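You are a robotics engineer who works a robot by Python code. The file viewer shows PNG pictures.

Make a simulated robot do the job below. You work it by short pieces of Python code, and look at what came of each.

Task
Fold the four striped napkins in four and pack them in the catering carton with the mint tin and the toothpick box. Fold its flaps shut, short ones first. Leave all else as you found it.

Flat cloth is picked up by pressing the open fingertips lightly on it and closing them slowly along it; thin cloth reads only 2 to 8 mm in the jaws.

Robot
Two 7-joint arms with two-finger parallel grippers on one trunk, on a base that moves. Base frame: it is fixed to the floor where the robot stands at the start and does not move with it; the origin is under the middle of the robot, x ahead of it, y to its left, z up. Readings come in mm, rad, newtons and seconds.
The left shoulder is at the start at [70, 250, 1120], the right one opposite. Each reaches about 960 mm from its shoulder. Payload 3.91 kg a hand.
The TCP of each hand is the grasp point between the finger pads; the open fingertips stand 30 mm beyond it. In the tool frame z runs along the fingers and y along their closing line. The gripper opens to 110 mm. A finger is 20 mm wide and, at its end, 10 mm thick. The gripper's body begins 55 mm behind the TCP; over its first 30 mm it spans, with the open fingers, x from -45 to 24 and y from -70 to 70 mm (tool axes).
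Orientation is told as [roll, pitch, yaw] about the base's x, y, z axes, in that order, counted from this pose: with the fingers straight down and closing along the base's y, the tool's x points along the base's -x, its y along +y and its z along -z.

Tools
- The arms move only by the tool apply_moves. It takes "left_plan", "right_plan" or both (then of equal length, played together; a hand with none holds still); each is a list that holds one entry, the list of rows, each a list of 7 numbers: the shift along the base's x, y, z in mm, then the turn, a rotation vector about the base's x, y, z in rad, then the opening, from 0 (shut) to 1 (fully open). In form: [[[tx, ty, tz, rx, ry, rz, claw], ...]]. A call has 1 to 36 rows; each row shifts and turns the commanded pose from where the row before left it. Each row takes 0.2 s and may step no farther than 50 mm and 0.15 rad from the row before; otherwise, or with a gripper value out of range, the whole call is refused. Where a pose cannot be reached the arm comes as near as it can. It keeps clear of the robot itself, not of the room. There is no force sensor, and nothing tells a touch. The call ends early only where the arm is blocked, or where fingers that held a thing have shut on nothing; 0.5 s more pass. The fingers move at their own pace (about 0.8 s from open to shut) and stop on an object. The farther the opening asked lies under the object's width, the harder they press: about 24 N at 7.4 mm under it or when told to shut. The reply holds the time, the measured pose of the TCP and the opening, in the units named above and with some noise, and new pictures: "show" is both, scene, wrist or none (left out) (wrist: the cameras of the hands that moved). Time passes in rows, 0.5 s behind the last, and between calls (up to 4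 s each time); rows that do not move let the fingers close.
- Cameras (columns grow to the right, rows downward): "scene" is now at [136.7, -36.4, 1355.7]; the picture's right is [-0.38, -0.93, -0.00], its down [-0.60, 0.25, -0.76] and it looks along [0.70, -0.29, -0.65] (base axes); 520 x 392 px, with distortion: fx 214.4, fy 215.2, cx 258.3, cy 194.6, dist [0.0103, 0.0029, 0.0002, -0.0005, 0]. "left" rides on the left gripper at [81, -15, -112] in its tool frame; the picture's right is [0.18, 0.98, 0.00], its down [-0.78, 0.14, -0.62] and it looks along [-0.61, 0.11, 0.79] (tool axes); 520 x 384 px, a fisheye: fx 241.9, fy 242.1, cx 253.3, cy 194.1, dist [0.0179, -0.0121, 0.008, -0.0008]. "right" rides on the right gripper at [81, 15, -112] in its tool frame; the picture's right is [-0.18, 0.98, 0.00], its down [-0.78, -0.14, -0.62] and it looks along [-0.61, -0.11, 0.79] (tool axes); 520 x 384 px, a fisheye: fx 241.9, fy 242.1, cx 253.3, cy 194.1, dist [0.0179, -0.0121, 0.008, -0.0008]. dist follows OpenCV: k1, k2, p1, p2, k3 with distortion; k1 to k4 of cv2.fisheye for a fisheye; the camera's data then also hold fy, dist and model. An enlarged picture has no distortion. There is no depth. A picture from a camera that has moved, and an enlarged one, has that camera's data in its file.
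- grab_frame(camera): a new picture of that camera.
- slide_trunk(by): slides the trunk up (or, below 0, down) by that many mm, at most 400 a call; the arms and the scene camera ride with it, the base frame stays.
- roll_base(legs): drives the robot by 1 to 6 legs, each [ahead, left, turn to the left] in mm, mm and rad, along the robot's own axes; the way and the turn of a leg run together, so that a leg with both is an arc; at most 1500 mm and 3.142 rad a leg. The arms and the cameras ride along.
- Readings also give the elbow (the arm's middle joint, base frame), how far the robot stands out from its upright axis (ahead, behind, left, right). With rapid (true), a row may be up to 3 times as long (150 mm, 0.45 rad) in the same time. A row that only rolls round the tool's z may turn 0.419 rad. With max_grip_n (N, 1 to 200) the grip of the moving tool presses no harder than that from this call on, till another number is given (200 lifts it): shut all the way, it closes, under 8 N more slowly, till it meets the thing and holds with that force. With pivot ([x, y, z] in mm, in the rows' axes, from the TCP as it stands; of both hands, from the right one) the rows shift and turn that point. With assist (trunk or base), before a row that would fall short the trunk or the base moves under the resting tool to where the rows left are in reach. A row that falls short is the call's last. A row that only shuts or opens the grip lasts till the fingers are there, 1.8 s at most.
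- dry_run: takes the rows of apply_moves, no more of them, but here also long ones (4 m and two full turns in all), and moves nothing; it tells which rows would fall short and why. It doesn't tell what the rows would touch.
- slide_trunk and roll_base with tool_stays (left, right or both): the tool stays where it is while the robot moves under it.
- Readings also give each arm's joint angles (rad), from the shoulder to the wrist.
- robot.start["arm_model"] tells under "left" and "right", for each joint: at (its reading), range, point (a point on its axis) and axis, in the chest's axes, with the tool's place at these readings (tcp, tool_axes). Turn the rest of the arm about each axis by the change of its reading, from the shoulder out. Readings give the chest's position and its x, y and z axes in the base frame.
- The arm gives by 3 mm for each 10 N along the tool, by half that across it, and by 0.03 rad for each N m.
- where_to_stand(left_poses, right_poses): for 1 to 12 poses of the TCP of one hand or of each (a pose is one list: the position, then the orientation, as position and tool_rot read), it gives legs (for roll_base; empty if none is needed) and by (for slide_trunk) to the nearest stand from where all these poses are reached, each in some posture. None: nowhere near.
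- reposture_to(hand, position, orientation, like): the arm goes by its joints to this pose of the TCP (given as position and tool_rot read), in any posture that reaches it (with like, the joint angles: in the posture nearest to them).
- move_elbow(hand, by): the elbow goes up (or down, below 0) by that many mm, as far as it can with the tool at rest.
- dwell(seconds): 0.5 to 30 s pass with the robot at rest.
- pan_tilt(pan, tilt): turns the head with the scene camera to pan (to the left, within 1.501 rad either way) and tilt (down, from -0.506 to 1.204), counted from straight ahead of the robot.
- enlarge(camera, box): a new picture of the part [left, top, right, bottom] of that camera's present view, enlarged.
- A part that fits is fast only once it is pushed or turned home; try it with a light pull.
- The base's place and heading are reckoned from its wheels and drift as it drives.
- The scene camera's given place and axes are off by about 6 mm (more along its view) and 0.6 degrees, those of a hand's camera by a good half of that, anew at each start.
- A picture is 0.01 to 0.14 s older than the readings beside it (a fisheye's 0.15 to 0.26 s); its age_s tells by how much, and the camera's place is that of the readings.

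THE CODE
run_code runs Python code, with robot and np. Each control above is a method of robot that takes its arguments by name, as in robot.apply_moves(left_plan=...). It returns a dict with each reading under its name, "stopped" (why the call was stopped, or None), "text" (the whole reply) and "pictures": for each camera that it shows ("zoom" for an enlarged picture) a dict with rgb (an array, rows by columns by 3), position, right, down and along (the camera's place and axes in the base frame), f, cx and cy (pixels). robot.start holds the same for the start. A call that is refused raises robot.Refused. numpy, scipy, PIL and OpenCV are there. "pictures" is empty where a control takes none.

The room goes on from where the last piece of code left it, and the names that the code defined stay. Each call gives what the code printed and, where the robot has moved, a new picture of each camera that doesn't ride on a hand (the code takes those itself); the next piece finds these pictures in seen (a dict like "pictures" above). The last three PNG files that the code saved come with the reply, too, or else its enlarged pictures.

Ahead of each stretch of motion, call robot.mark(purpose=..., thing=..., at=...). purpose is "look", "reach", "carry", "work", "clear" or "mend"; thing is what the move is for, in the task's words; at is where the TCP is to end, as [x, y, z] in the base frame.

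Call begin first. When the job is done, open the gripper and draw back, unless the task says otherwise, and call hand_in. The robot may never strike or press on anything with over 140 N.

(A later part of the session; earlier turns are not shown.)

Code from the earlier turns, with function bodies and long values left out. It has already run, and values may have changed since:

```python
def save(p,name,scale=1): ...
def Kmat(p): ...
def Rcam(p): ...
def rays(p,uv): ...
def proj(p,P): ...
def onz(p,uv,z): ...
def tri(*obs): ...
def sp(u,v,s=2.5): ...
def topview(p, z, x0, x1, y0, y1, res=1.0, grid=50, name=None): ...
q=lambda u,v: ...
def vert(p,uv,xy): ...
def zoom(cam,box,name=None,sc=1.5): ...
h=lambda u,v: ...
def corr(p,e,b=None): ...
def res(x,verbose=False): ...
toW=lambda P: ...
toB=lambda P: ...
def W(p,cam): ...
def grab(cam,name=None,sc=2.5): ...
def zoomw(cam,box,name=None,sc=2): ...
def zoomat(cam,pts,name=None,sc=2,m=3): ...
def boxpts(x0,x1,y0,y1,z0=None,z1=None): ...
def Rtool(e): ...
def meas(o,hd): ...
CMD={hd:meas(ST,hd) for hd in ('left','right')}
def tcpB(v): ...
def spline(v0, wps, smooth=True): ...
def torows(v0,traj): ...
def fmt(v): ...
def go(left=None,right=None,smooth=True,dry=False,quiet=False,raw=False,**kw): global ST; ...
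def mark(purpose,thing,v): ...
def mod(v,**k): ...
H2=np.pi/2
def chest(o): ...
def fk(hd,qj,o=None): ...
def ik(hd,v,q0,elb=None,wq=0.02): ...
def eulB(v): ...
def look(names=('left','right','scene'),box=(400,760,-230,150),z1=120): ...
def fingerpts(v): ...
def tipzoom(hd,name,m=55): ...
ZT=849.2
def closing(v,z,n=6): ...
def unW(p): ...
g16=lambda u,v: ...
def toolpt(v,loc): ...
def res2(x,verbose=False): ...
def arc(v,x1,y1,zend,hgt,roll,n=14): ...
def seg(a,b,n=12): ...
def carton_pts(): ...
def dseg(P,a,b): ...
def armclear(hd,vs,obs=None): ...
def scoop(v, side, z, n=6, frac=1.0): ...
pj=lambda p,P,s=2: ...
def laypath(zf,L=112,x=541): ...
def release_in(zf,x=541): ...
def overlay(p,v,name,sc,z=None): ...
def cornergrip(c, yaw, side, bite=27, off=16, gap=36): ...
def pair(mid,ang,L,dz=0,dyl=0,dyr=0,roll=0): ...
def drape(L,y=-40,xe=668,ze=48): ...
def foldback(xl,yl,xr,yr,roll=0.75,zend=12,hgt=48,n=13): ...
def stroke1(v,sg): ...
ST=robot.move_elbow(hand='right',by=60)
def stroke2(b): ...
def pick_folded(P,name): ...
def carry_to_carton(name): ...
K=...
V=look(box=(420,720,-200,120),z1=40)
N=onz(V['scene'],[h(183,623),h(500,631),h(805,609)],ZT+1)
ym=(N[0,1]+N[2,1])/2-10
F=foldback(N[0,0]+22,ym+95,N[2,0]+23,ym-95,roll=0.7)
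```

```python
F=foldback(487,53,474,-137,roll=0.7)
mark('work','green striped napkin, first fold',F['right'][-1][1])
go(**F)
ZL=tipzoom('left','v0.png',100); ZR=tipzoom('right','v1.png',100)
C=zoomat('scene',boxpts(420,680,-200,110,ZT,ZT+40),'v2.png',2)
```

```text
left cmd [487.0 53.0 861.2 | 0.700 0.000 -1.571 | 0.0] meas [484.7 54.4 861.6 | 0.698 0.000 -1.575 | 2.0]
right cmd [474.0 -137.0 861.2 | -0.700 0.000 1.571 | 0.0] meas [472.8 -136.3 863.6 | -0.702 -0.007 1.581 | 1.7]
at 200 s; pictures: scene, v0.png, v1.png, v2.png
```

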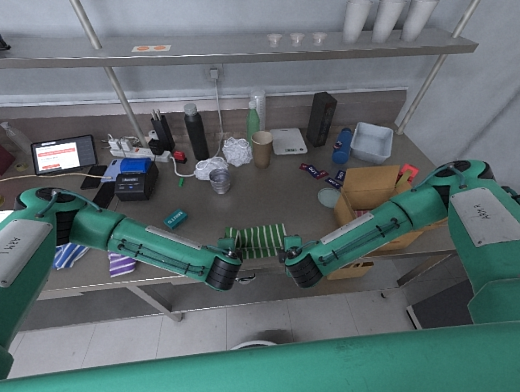

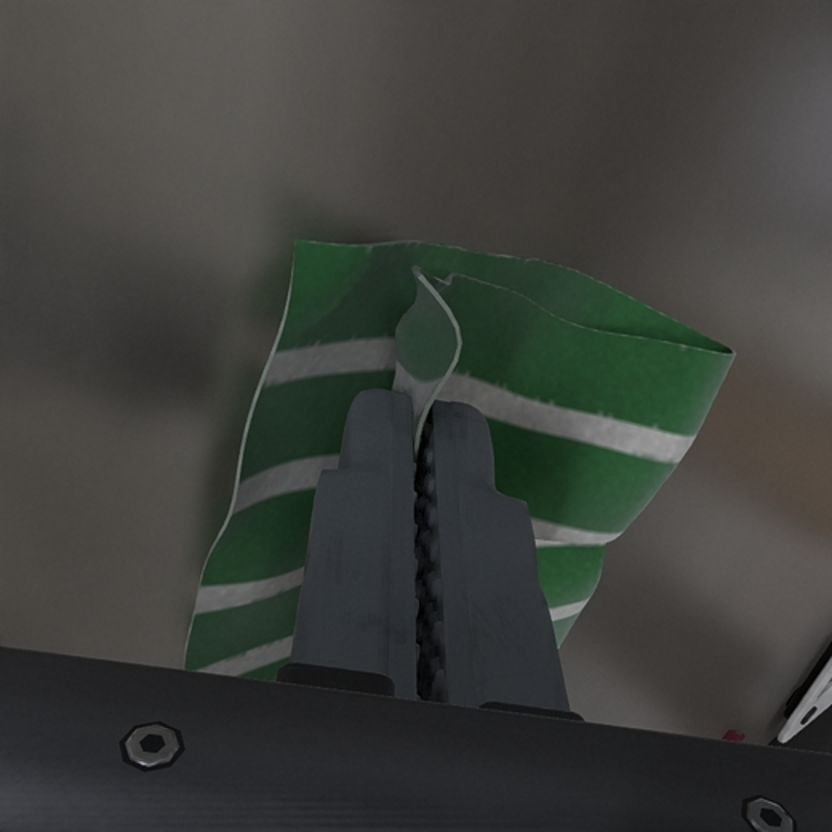

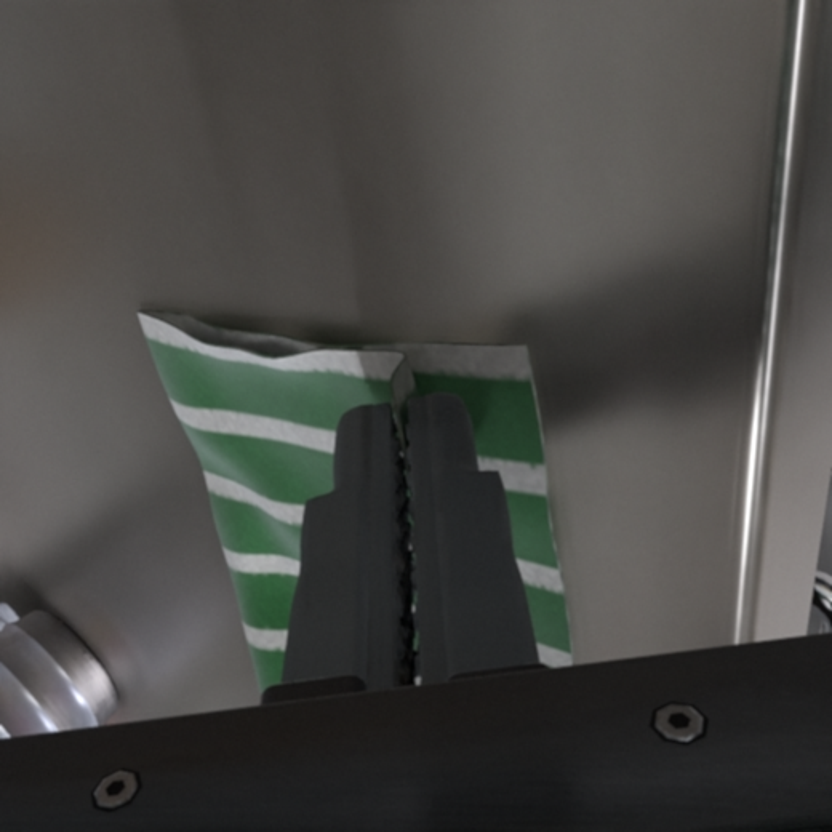

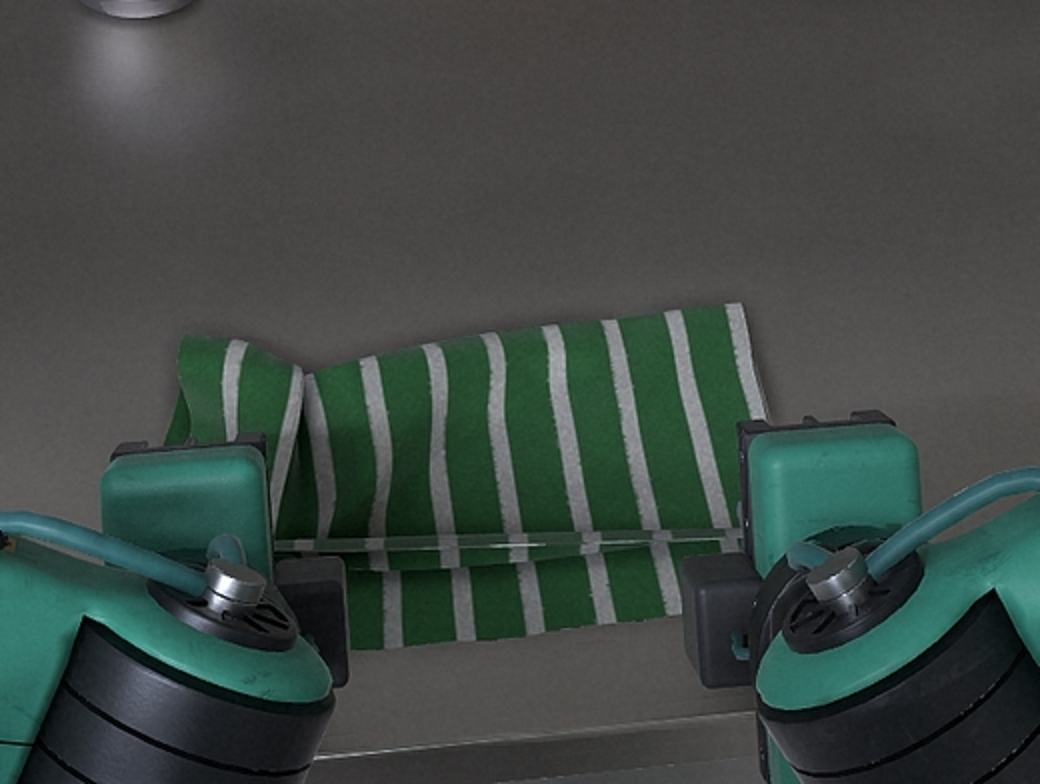

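```python
print('crease',onz(C,[h(183,336),h(305,372),h(490,333),h(742,302)],ZT+5),'near',onz(C,[h(360,649),h(670,614)],ZT+1),onz(ZL,[g16(294,240)],ZT+3),onz(ZR,[g16(527,346)],ZT+1))
```

```text
crease [[ 579.8   72.5  854.2]
 [ 559.3   26.   854.2]
 [ 570.2  -46.   854.2]
 [ 575.3 -145.6  854.2]] near [[448.3  10.5 850.2]
 [451.2 -99.2 850.2]] [[460.5  90.8 852.2]] [[ 452.4 -154.4  850.2]]
at 200 s; pictures: none, as the robot has not moved
```

```python
a,b=CMD['left'],CMD['right']
sl,sr=stroke1(a,1),stroke1(b,-1)
mark('work','green striped napkin, smooth it',[505,-65,ZT+40,0,0,0,70])
go(left=sl+[(6,[490,85,ZT+75,0,0,-H2,20]),(6,[555,100,ZT+60,0,0,-H2,20])],right=sr+[(6,[465,-115,ZT+65,0,0,0.82,55]),(6,[505,-75,ZT+40,0,0,0.1,70])])
ZL=grab('left','v0.png',2); ZR=grab('right','v1.png',2)
C=zoomat('scene',boxpts(420,620,-200,110,ZT,ZT+20),'v2.png',2)
```

```text
Traceback (most recent call last):
  File "code72", line 5, in <module>
    go(left=sl+[(6,[490,85,ZT+75,0,0,-H2,20]),(6,[555,100,ZT+60,0,0,-H2,20])],right=sr+[(6,[465,-115,ZT+65,0,0,0.82,55]),(6,[505,-75,ZT+40,0,0,0.1,70])])
    ~~^^^^^^^^^^^^^^^^^^^^^^^^^^^^^^^^^^^^^^^^^^^^^^^^^^^^^^^^^^^^^^^^^^^^^^^^^^^^^^^^^^^^^^^^^^^^^^^^^^^^^^^^^^^^^^^^^^^^^^^^^^^^^^^^^^^^^^^^^^^^^^^^^^^
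  File "code11", line 64, in go
    o=robot.apply_moves(**{hd+'_plan':[rows[hd]] for hd in rows},**kw); ST=o
Refused: row 14 steps farther than a row can; nothing moved
at 200 s; pictures: scene
```

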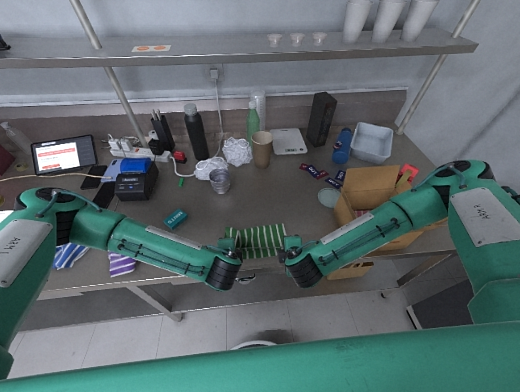

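```python
_go=go
def go(left=None,right=None,smooth=True,dry=False,raw=False,**kw):
    if raw: T={hd:np.array(w,float) for hd,w in (('left',left),('right',right)) if w is not None}
    else: T={hd:spline(CMD[hd],w,smooth) for hd,w in (('left',left),('right',right)) if w is not None}
    n=max(len(t) for t in T.values())
    for hd in T:
        T[hd]=np.vstack([CMD[hd][None],T[hd]]+[T[hd][-1:]]*(n-len(T[hd])))
    need=np.zeros(n)
    for hd in T:
        A=np.array(torows(T[hd][0],T[hd][1:])); need=np.maximum(need,np.maximum(np.linalg.norm(A[:,:3],axis=1)/48,np.linalg.norm(A[:,3:6],axis=1)/0.144))
    if need.max()>1.02:
        c=np.r_[0,np.cumsum(np.maximum(need,1))]; m=int(np.ceil(c[-1])); tt=np.interp(np.linspace(0,c[-1],m+1),c,np.arange(n+1))
        for hd in T: T[hd]=np.array([np.interp(tt,np.arange(n+1),T[hd][:,i]) for i in range(7)]).T
    T={hd:t[1:] for hd,t in T.items()}; n=len(next(iter(T.values())))
    if dry: return _go(raw=True,dry=True,**T)
    for i in range(0,n,36):
        o=_go(raw=True,**{hd:t[i:i+36] for hd,t in T.items()},**kw)
        if o['stopped']: break
    return o
go(left=sl+[(6,[490,85,ZT+75,0,0,-H2,20]),(6,[555,100,ZT+60,0,0,-H2,20])],right=sr+[(6,[465,-115,ZT+65,0,0,0.82,55]),(6,[505,-75,ZT+40,0,0,0.1,70])])
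ZL=grab('left','v0.png',2); ZR=grab('right','v1.png',2)
C=zoomat('scene',boxpts(420,620,-200,110,ZT,ZT+20),'v2.png',2)
```

```text
left cmd [555.0 100.0 909.2 | 0.000 0.000 -1.571 | 20.0] meas [554.2 102.2 909.5 | -0.002 0.000 -1.572 | 19.2]
right cmd [505.0 -75.0 889.2 | 0.000 0.000 0.100 | 70.0] meas [504.2 -74.7 890.0 | -0.007 0.004 0.098 | 70.9]
at 205 s; pictures: scene, v0.png, v1.png, v2.png
```

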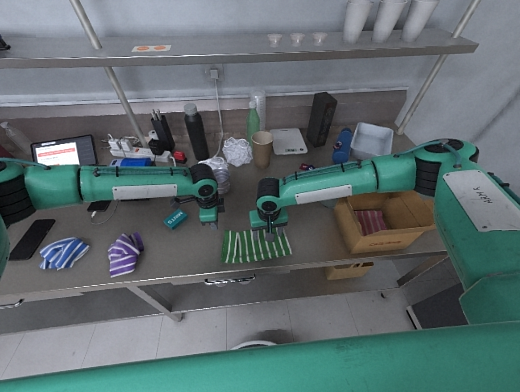

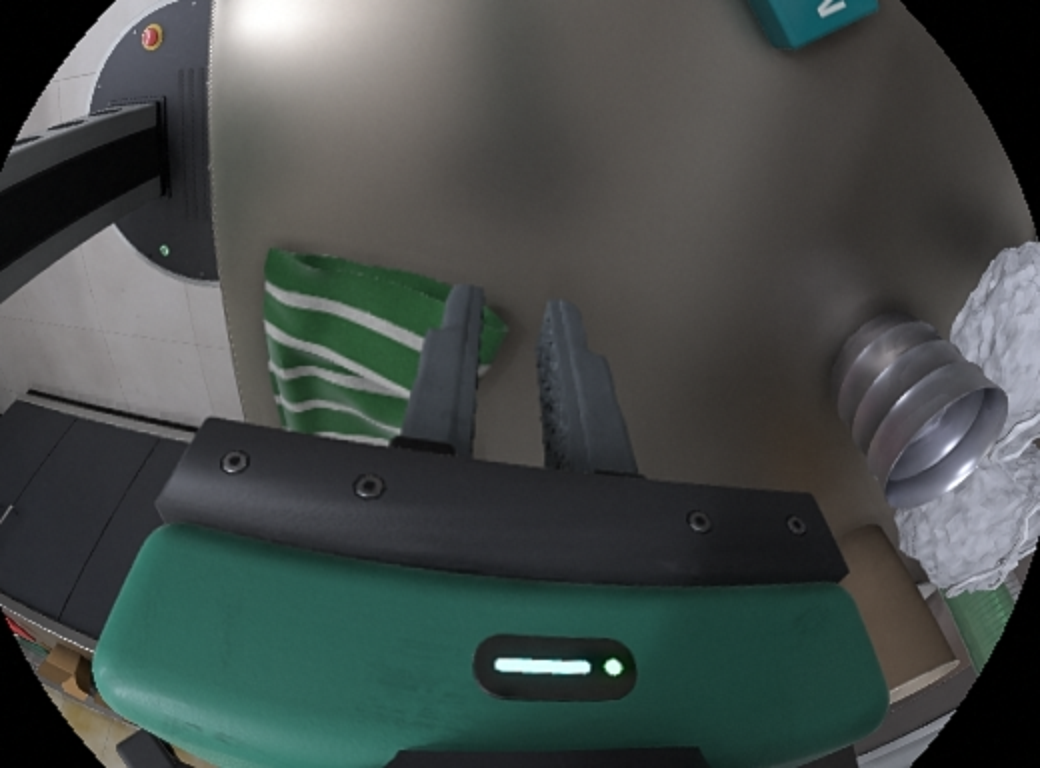

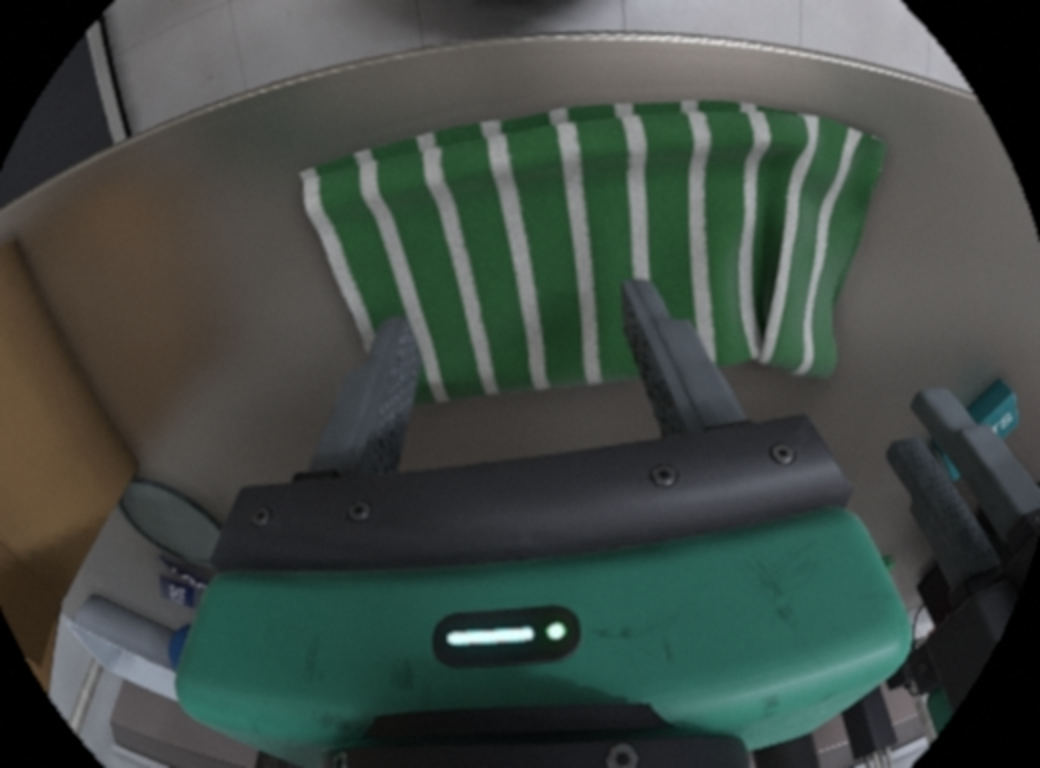

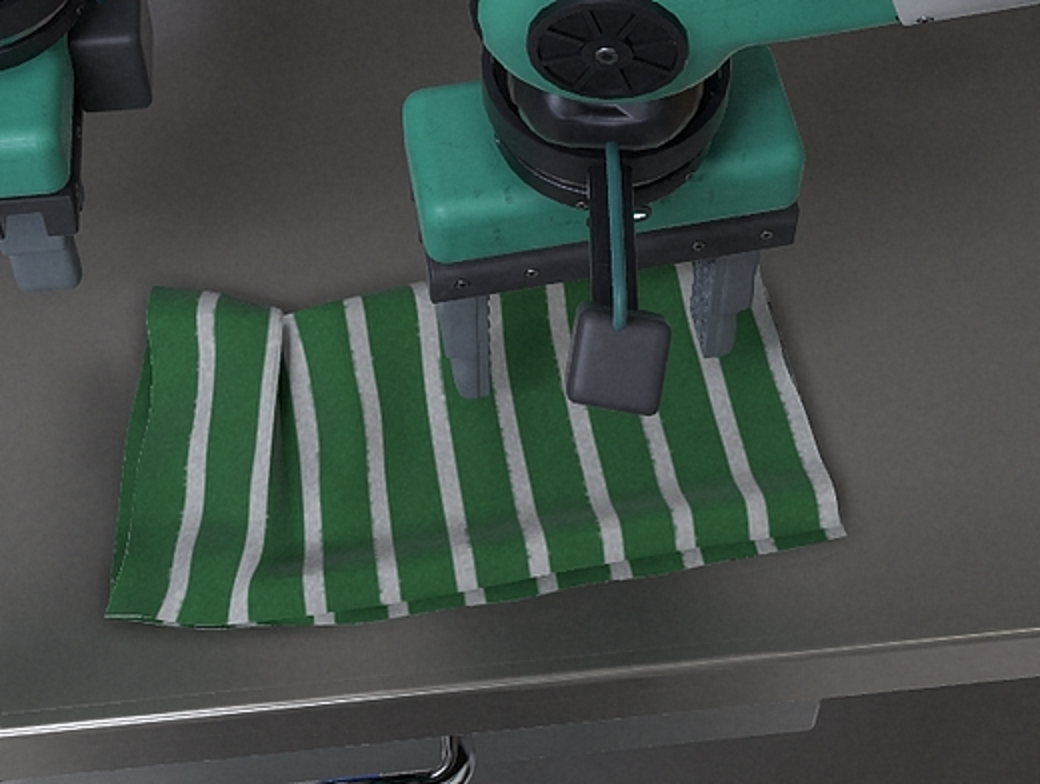

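```python
pin=np.array([535,-92,ZT-0.3,0,0,0,60.]); dl=np.array([552,58,ZT-0.5,0,0,-H2,8.])
mark('work','green striped napkin, smooth out the pleat',mod(dl,y=84))
go(right=[(3,mod(pin,z=ZT+12)),(2,pin),(6,pin)],left=[(3,mod(dl,z=ZT+22,dy=4)),(3,dl),(5,mod(dl,y=83,x=549))])
C=zoomat('scene',boxpts(420,620,-200,110,ZT,ZT+20),'v2.png',2)
ZL=grab('left','v0.png',2); ZR=grab('right','v1.png',2)
```

```text
left cmd [549.0 83.0 848.7 | 0.000 0.000 -1.571 | 8.0] meas [547.7 84.3 850.0 | -0.005 0.000 -1.573 | 8.3]
right cmd [535.0 -92.0 848.9 | 0.000 0.000 0.000 | 60.0] meas [534.4 -92.7 850.4 | -0.002 0.000 0.001 | 60.0]
at 207 s; pictures: scene, v2.png, v0.png, v1.png
```

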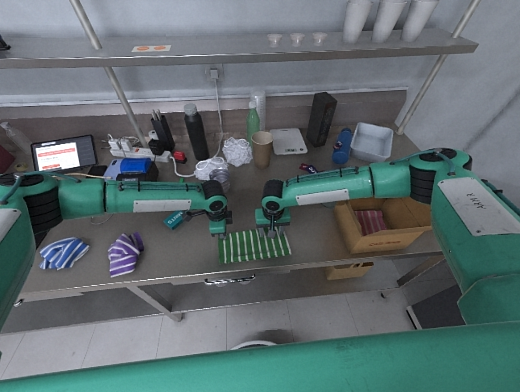

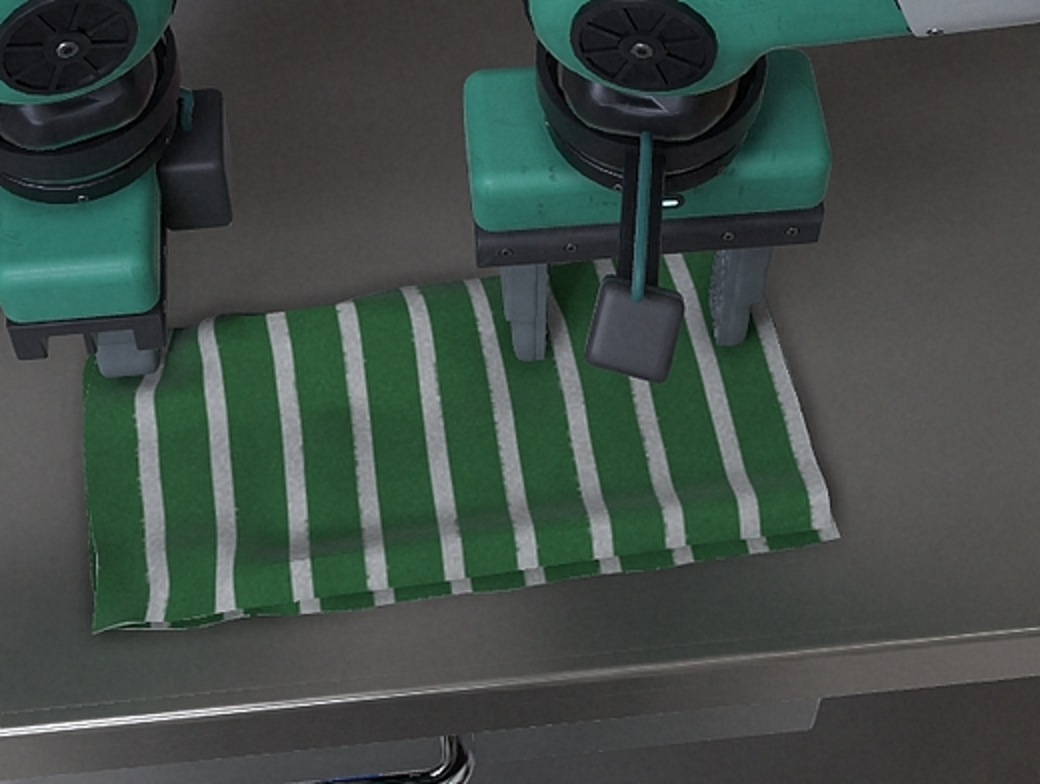

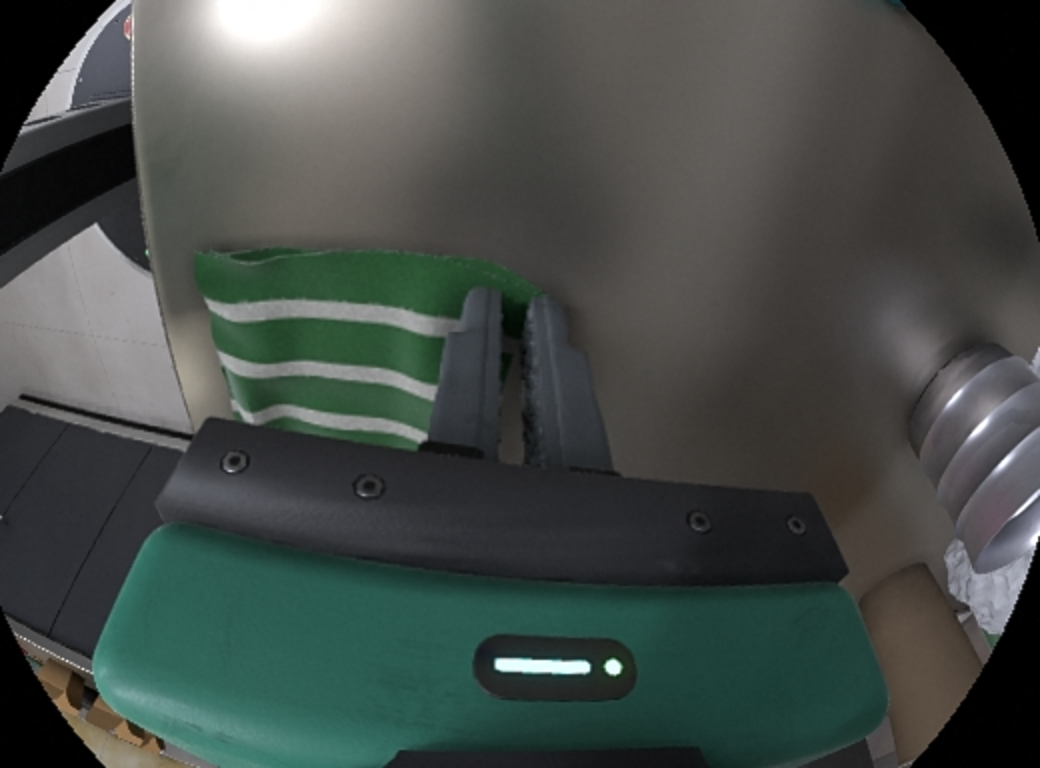

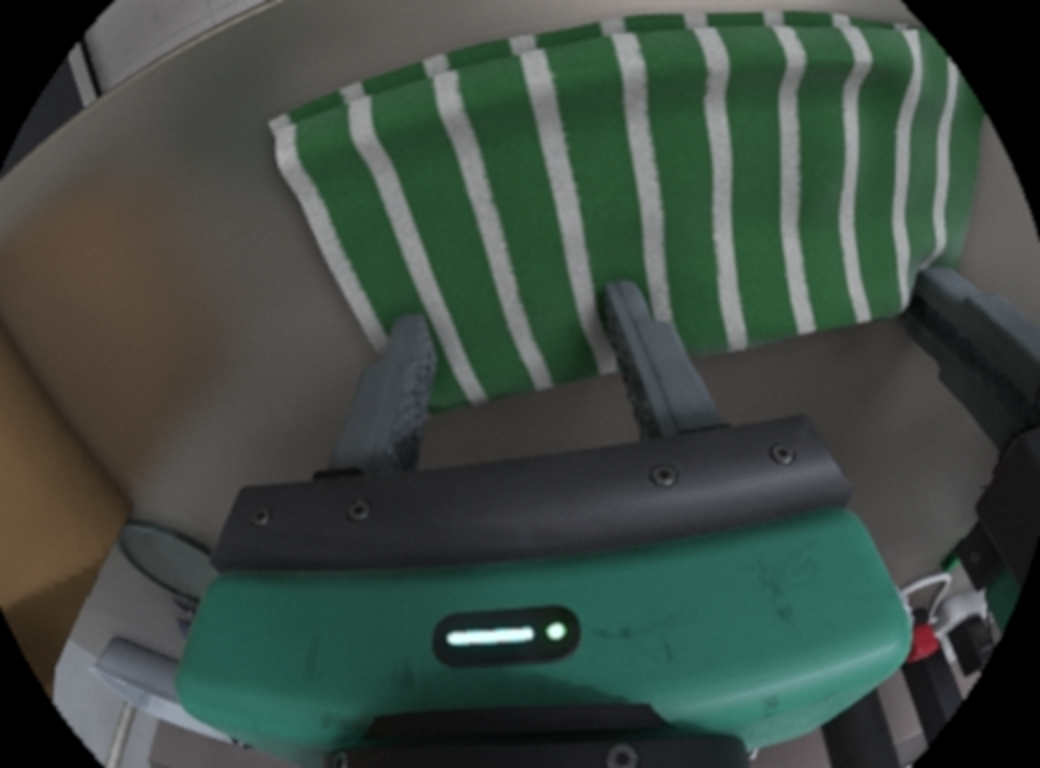

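```python
P=onz(C,[h(84,350),h(86,490),h(93,634),h(757,262),h(800,400),h(839,537)],ZT+2); print(P)
gR=np.array([(P[0,0]+P[2,0])/2+2,P[1,1]-11,ZT-1.8,-0.045,0,0.03,38.])
mark('reach','green striped napkin, left short edge',gR)
a,b=CMD['left'],CMD['right']
go(left=[(2,mod(a,z=ZT+35,dy=3)),(6,[525,200,965,0,0,-0.9,30]),(7,[500,275,1010,0,0,0,38])],
   right=[(2,mod(b,z=ZT+25)),(4,mod(b,z=ZT+50,dy=45,dx=-8,g=50)),(7,mod(gR,z=ZT+40,dy=-5)),(2,mod(gR,z=ZT+10)),(2,gR)])
ZR=tipzoom('right','v0.png',70)
C=zoomat('scene',boxpts(420,620,-200,110,ZT,ZT+20),'v2.png',2)
```

```text
[[ 545.4  100.7  851.2]
 [ 491.2   98.4  851.2]
 [ 440.1   94.7  851.2]
 [ 559.6 -143.8  851.2]
 [ 502.6 -149.3  851.2]
 [ 451.  -153.1  851.2]]
left cmd [500.0 275.0 1010.0 | 0.000 0.000 0.000 | 38.0] meas [499.3 276.8 1010.2 | -0.004 -0.002 -0.006 | 38.2]
right cmd [494.7 87.4 847.4 | -0.045 0.000 0.030 | 38.0] meas [494.2 88.3 850.2 | -0.043 0.000 0.030 | 38.6]
at 212 s; pictures: scene, v0.png, v2.png
```

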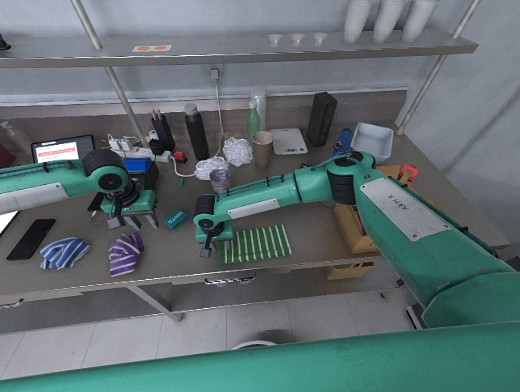

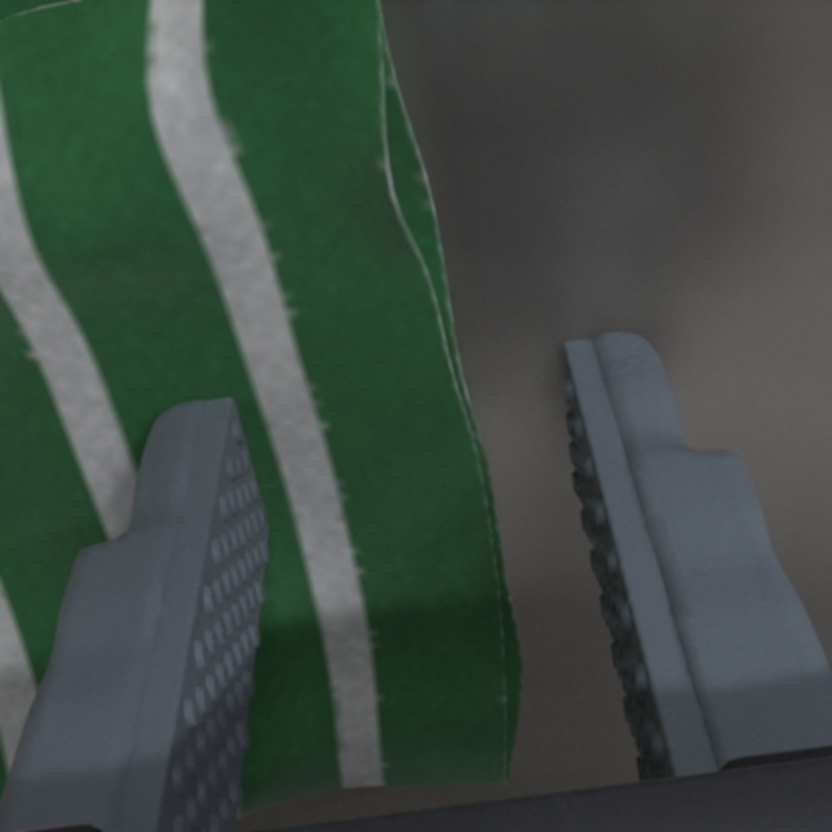

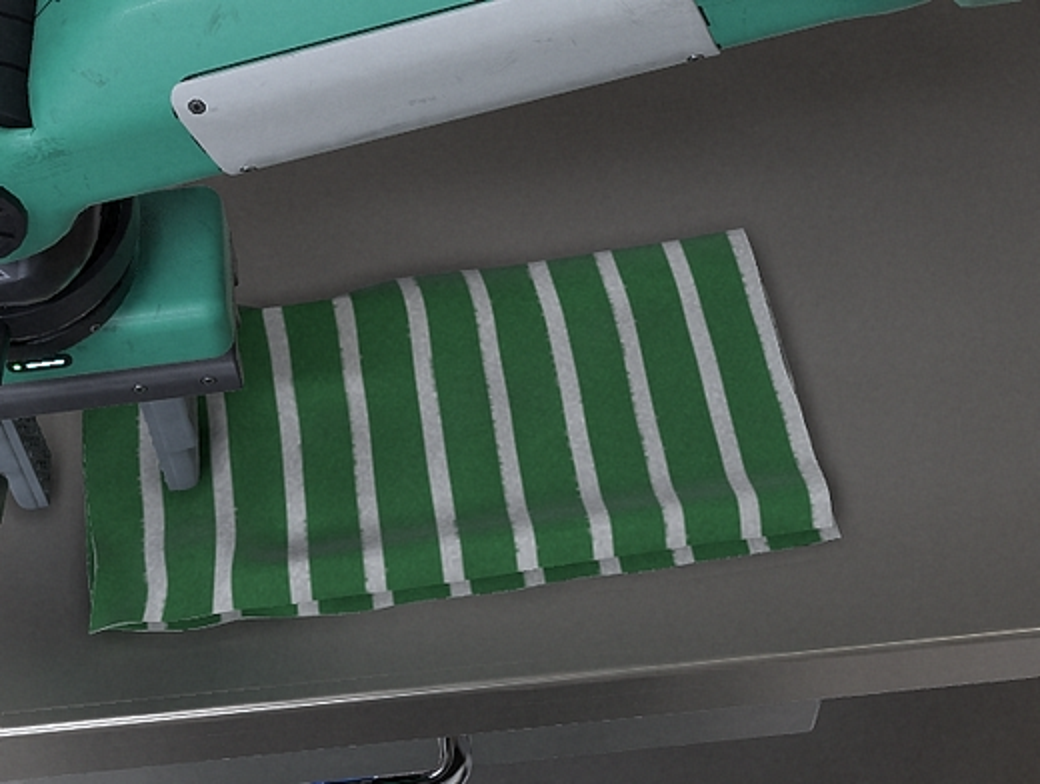

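```python
go(right=scoop(gR,+1,gR[2]),raw=True)
ZR=tipzoom('right','v1.png',70)
print(toW(ST['right_elbow']))
tr=arc(CMD['right'],507,-117,ZT+18,76,0.55,n=15); tr[:,5]=np.linspace(0.03,0.09,15)
armclear('right',tr[[12,14]])
```

```text
right cmd [495.2 70.4 847.4 | -0.045 0.000 0.030 | 0.0] meas [494.2 71.7 850.2 | -0.053 0.000 0.032 | 2.6]
[ 455.5 -262.  1205.9]
[506.4 -107.9 886.8 | 0.496 0.000 0.081 | 0.0] q [1.19, 0.79, -1.72, 1.82, 1.53, -0.83, 0.86] err 0.0 elbow [ 345. -516. 1209.] axis dist fore 94 upper 169 wrist 141
[507.0 -117.0 867.2 | 0.550 0.000 0.090 | 0.0] q [1.14, 0.81, -1.71, 1.77, 1.6, -0.78, 0.73] err 0.0 elbow [ 334. -521. 1196.] axis dist fore 73 upper 162 wrist 113
at 214 s; pictures: scene, v1.png
```

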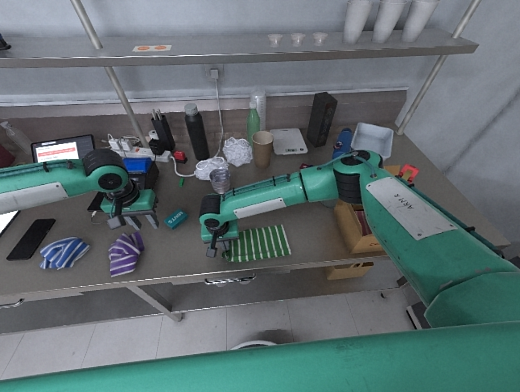

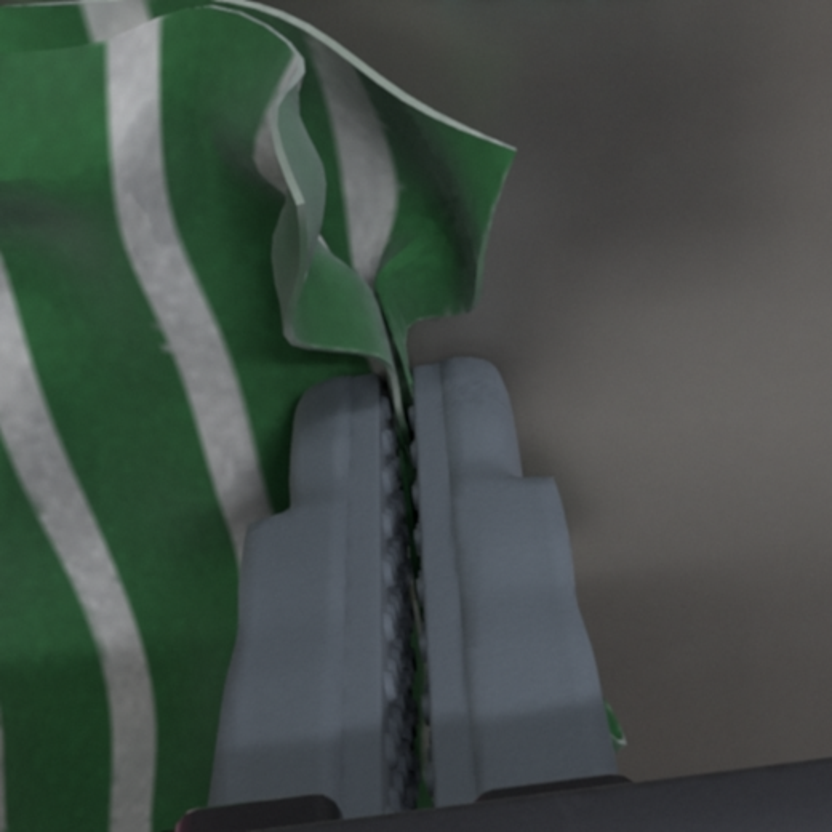

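```python
mark('work','green striped napkin, second fold',tr[-1])
go(right=tr,raw=True)
ZR=grab('right','v0.png',2)
C=zoomat('scene',boxpts(430,600,-190,20,ZT,ZT+20),'v1.png',2)
```

```text
right cmd [507.0 -117.0 867.2 | 0.550 0.000 0.090 | 0.0] meas [506.8 -117.4 867.8 | 0.541 -0.003 0.090 | 2.6]
at 217 s; pictures: scene, v0.png, v1.png
```

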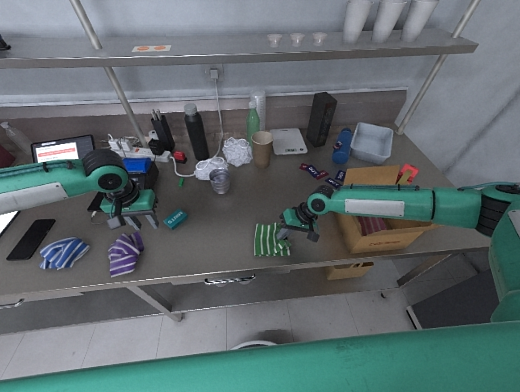

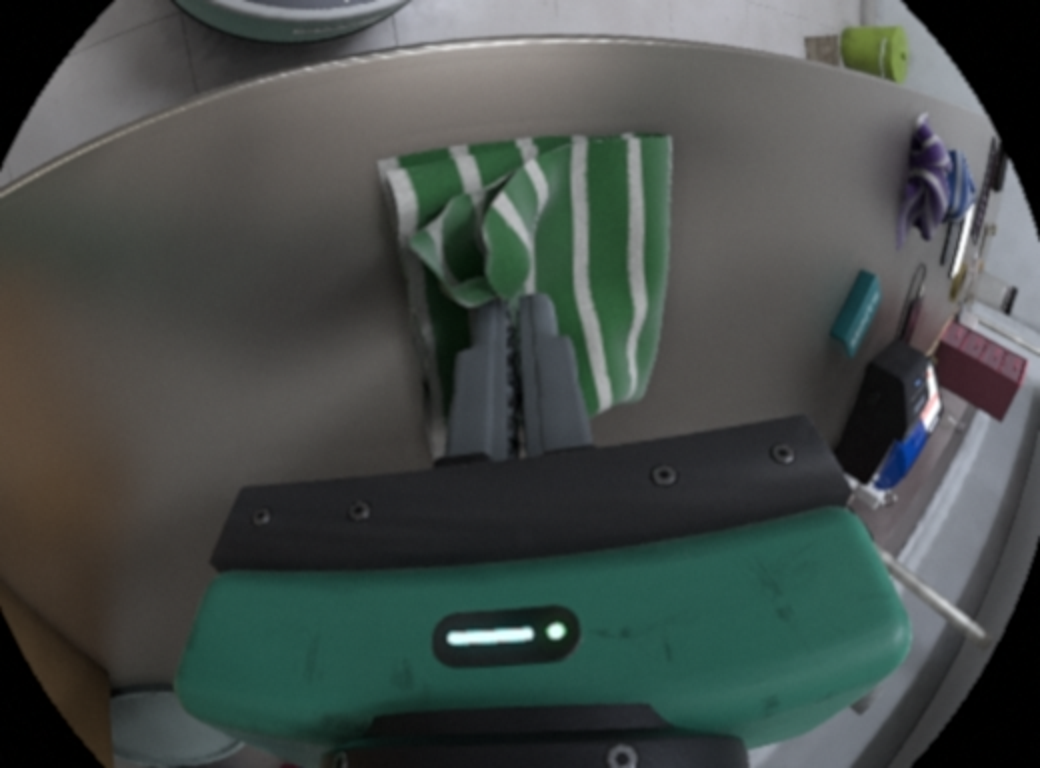

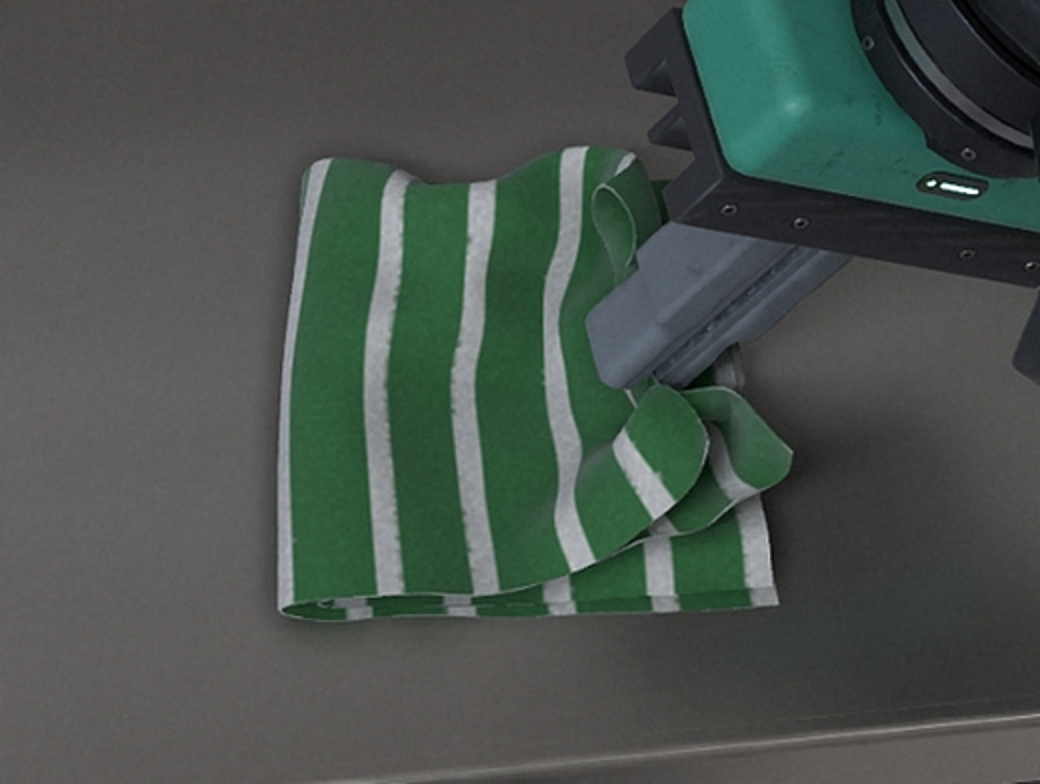

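```python
w=stroke2(CMD['right']); mark('work','green striped napkin, smooth the folded end',w[-1][1])
go(right=w)
ZR=grab('right','v0.png',2); 
C=zoomat('scene',boxpts(430,600,-190,20,ZT,ZT+20),'v2.png',2)
```

```text
right cmd [507.0 -177.0 899.2 | 0.000 0.000 0.090 | 34.0] meas [506.0 -176.9 900.1 | -0.005 0.000 0.092 | 33.5]
at 219 s; pictures: scene, v0.png, v2.png
```

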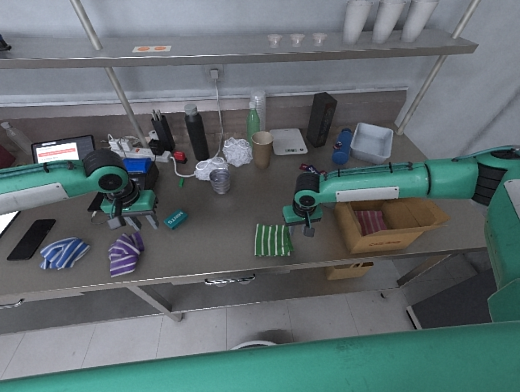

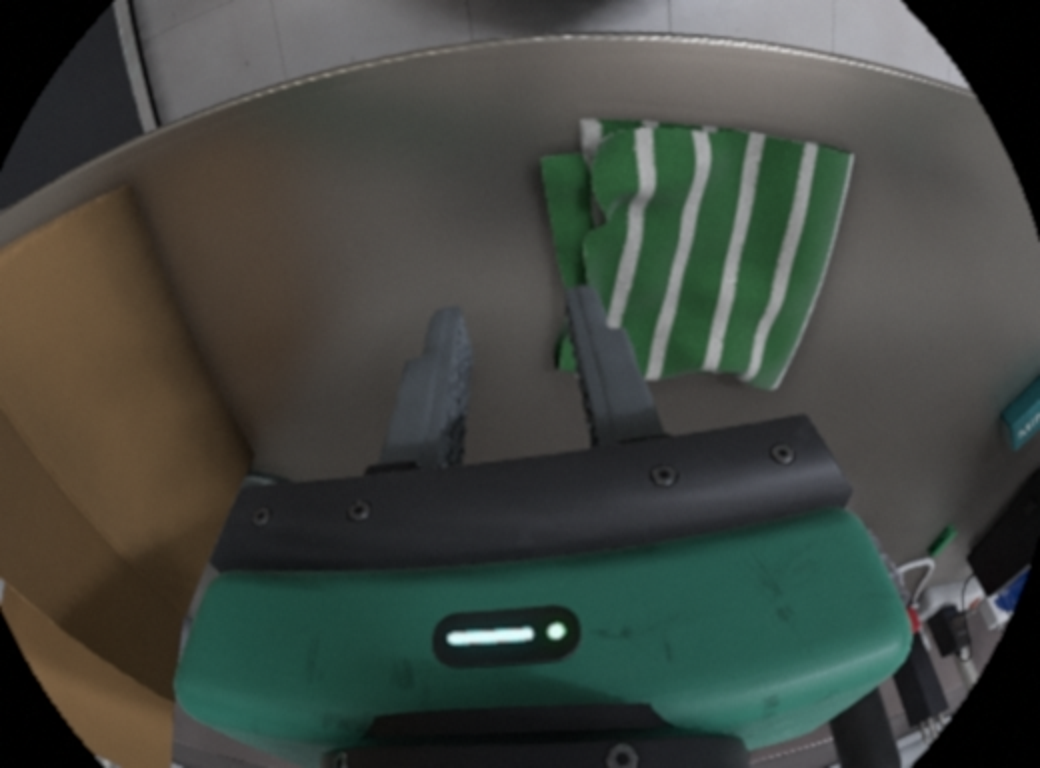

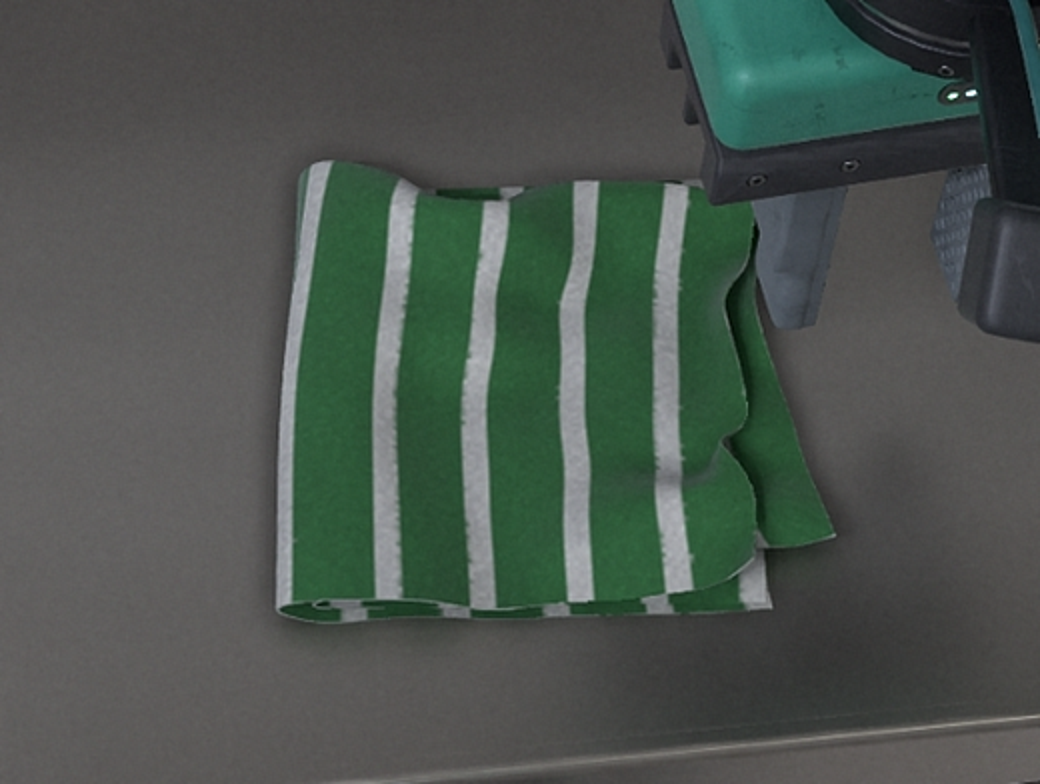

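```python
P=onz(C,[h(299,182),h(281,400),h(276,607),h(836,537),h(772,608)],ZT+5); print(P)
def pick_folded(P,name,bite=34,gap=43):
    ye=P[1,1]; xm=(P[0,0]+P[2,0])/2; yaw=np.arctan2(P[0,1]-P[2,1],P[0,0]-P[2,0])
    gR=np.array([xm,ye-bite+gap/2,ZT-1,-0.045,0,yaw,gap])
    mark('reach',name,gR)
    go(right=[(5,mod(gR,z=ZT+40,dy=-22)),(2,mod(gR,z=ZT+14)),(2,gR)])
    tipzoom('right','v0.png',70)
    go(right=scoop(gR,+1,ZT-1,n=7),raw=True)
    tipzoom('right','v1.png',70)
pick_folded(P,'folded green napkin')
```

```text
[[ 577.4  -41.7  854.2]
 [ 512.5  -31.5  854.2]
 [ 456.7  -25.7  854.2]
 [ 462.4 -165.3  854.2]
 [ 445.4 -146.   854.2]]
right cmd [517.0 -44.0 848.2 | -0.045 0.000 -0.132 | 43.0] meas [515.7 -43.1 850.3 | -0.049 -0.003 -0.128 | 41.3]
right cmd [514.5 -63.4 848.2 | -0.045 0.000 -0.132 | 0.0] meas [513.7 -61.8 850.6 | -0.053 0.000 -0.126 | 8.7]
at 224 s; pictures: scene, v0.png, v1.png
```

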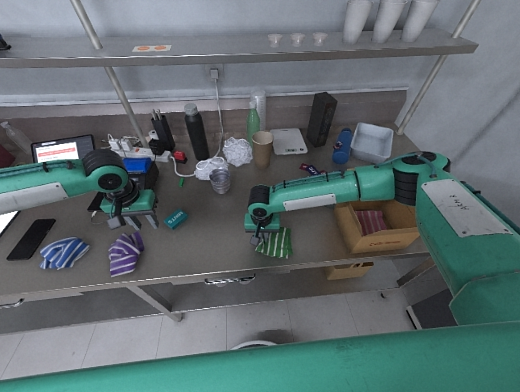

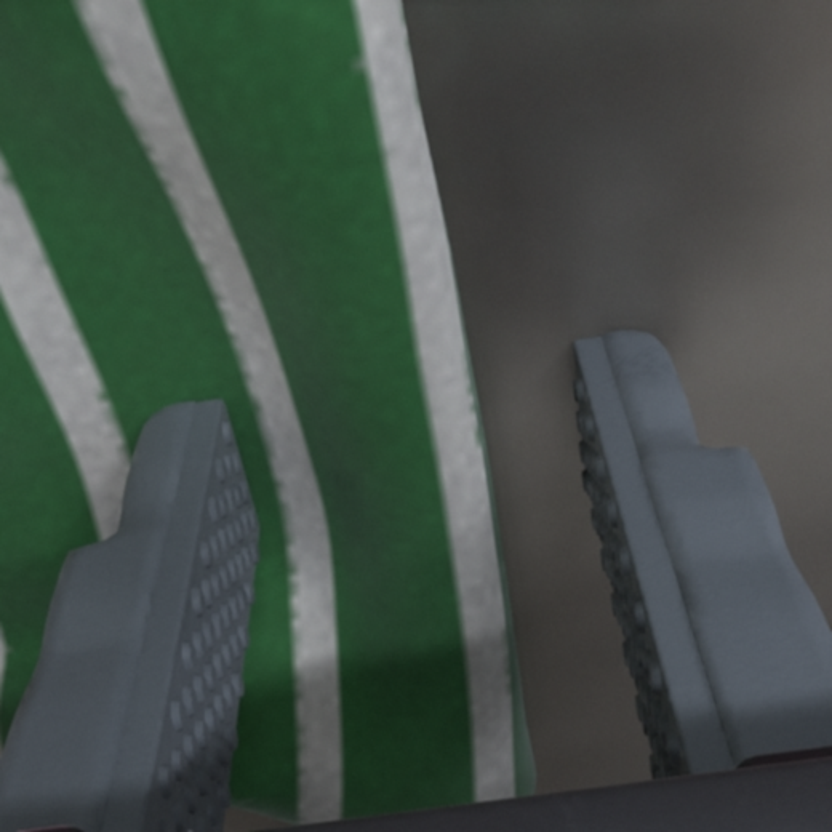

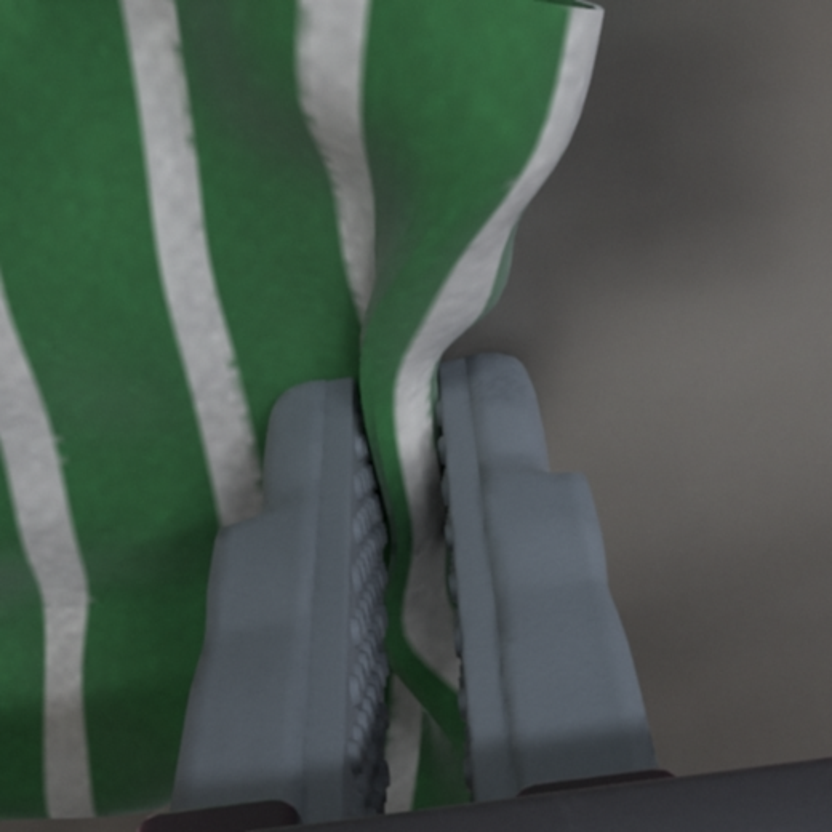

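```python
b=CMD['right']
mark('carry','folded green napkin',[541,-428,875,0,0,0,0])
go(right=[(4,mod(b,dy=-14,z=ZT+50,r=0,w=-0.1))])
ZR=zoomw('right',[190,0,370,190],'v0.png',1.8)
C=zoomat('scene',boxpts(440,580,-170,-20,ZT,ZT+70),'v1.png',2)
L2=zoomat('left',boxpts(440,590,-150,-40,ZT,ZT+70),'v2.png',1.6)
```

```text
right cmd [514.5 -77.4 899.2 | 0.000 0.000 -0.100 | 0.0] meas [513.7 -77.0 899.4 | -0.008 0.002 -0.095 | 3.1]
at 225 s; pictures: scene, v0.png, v1.png, v2.png
```

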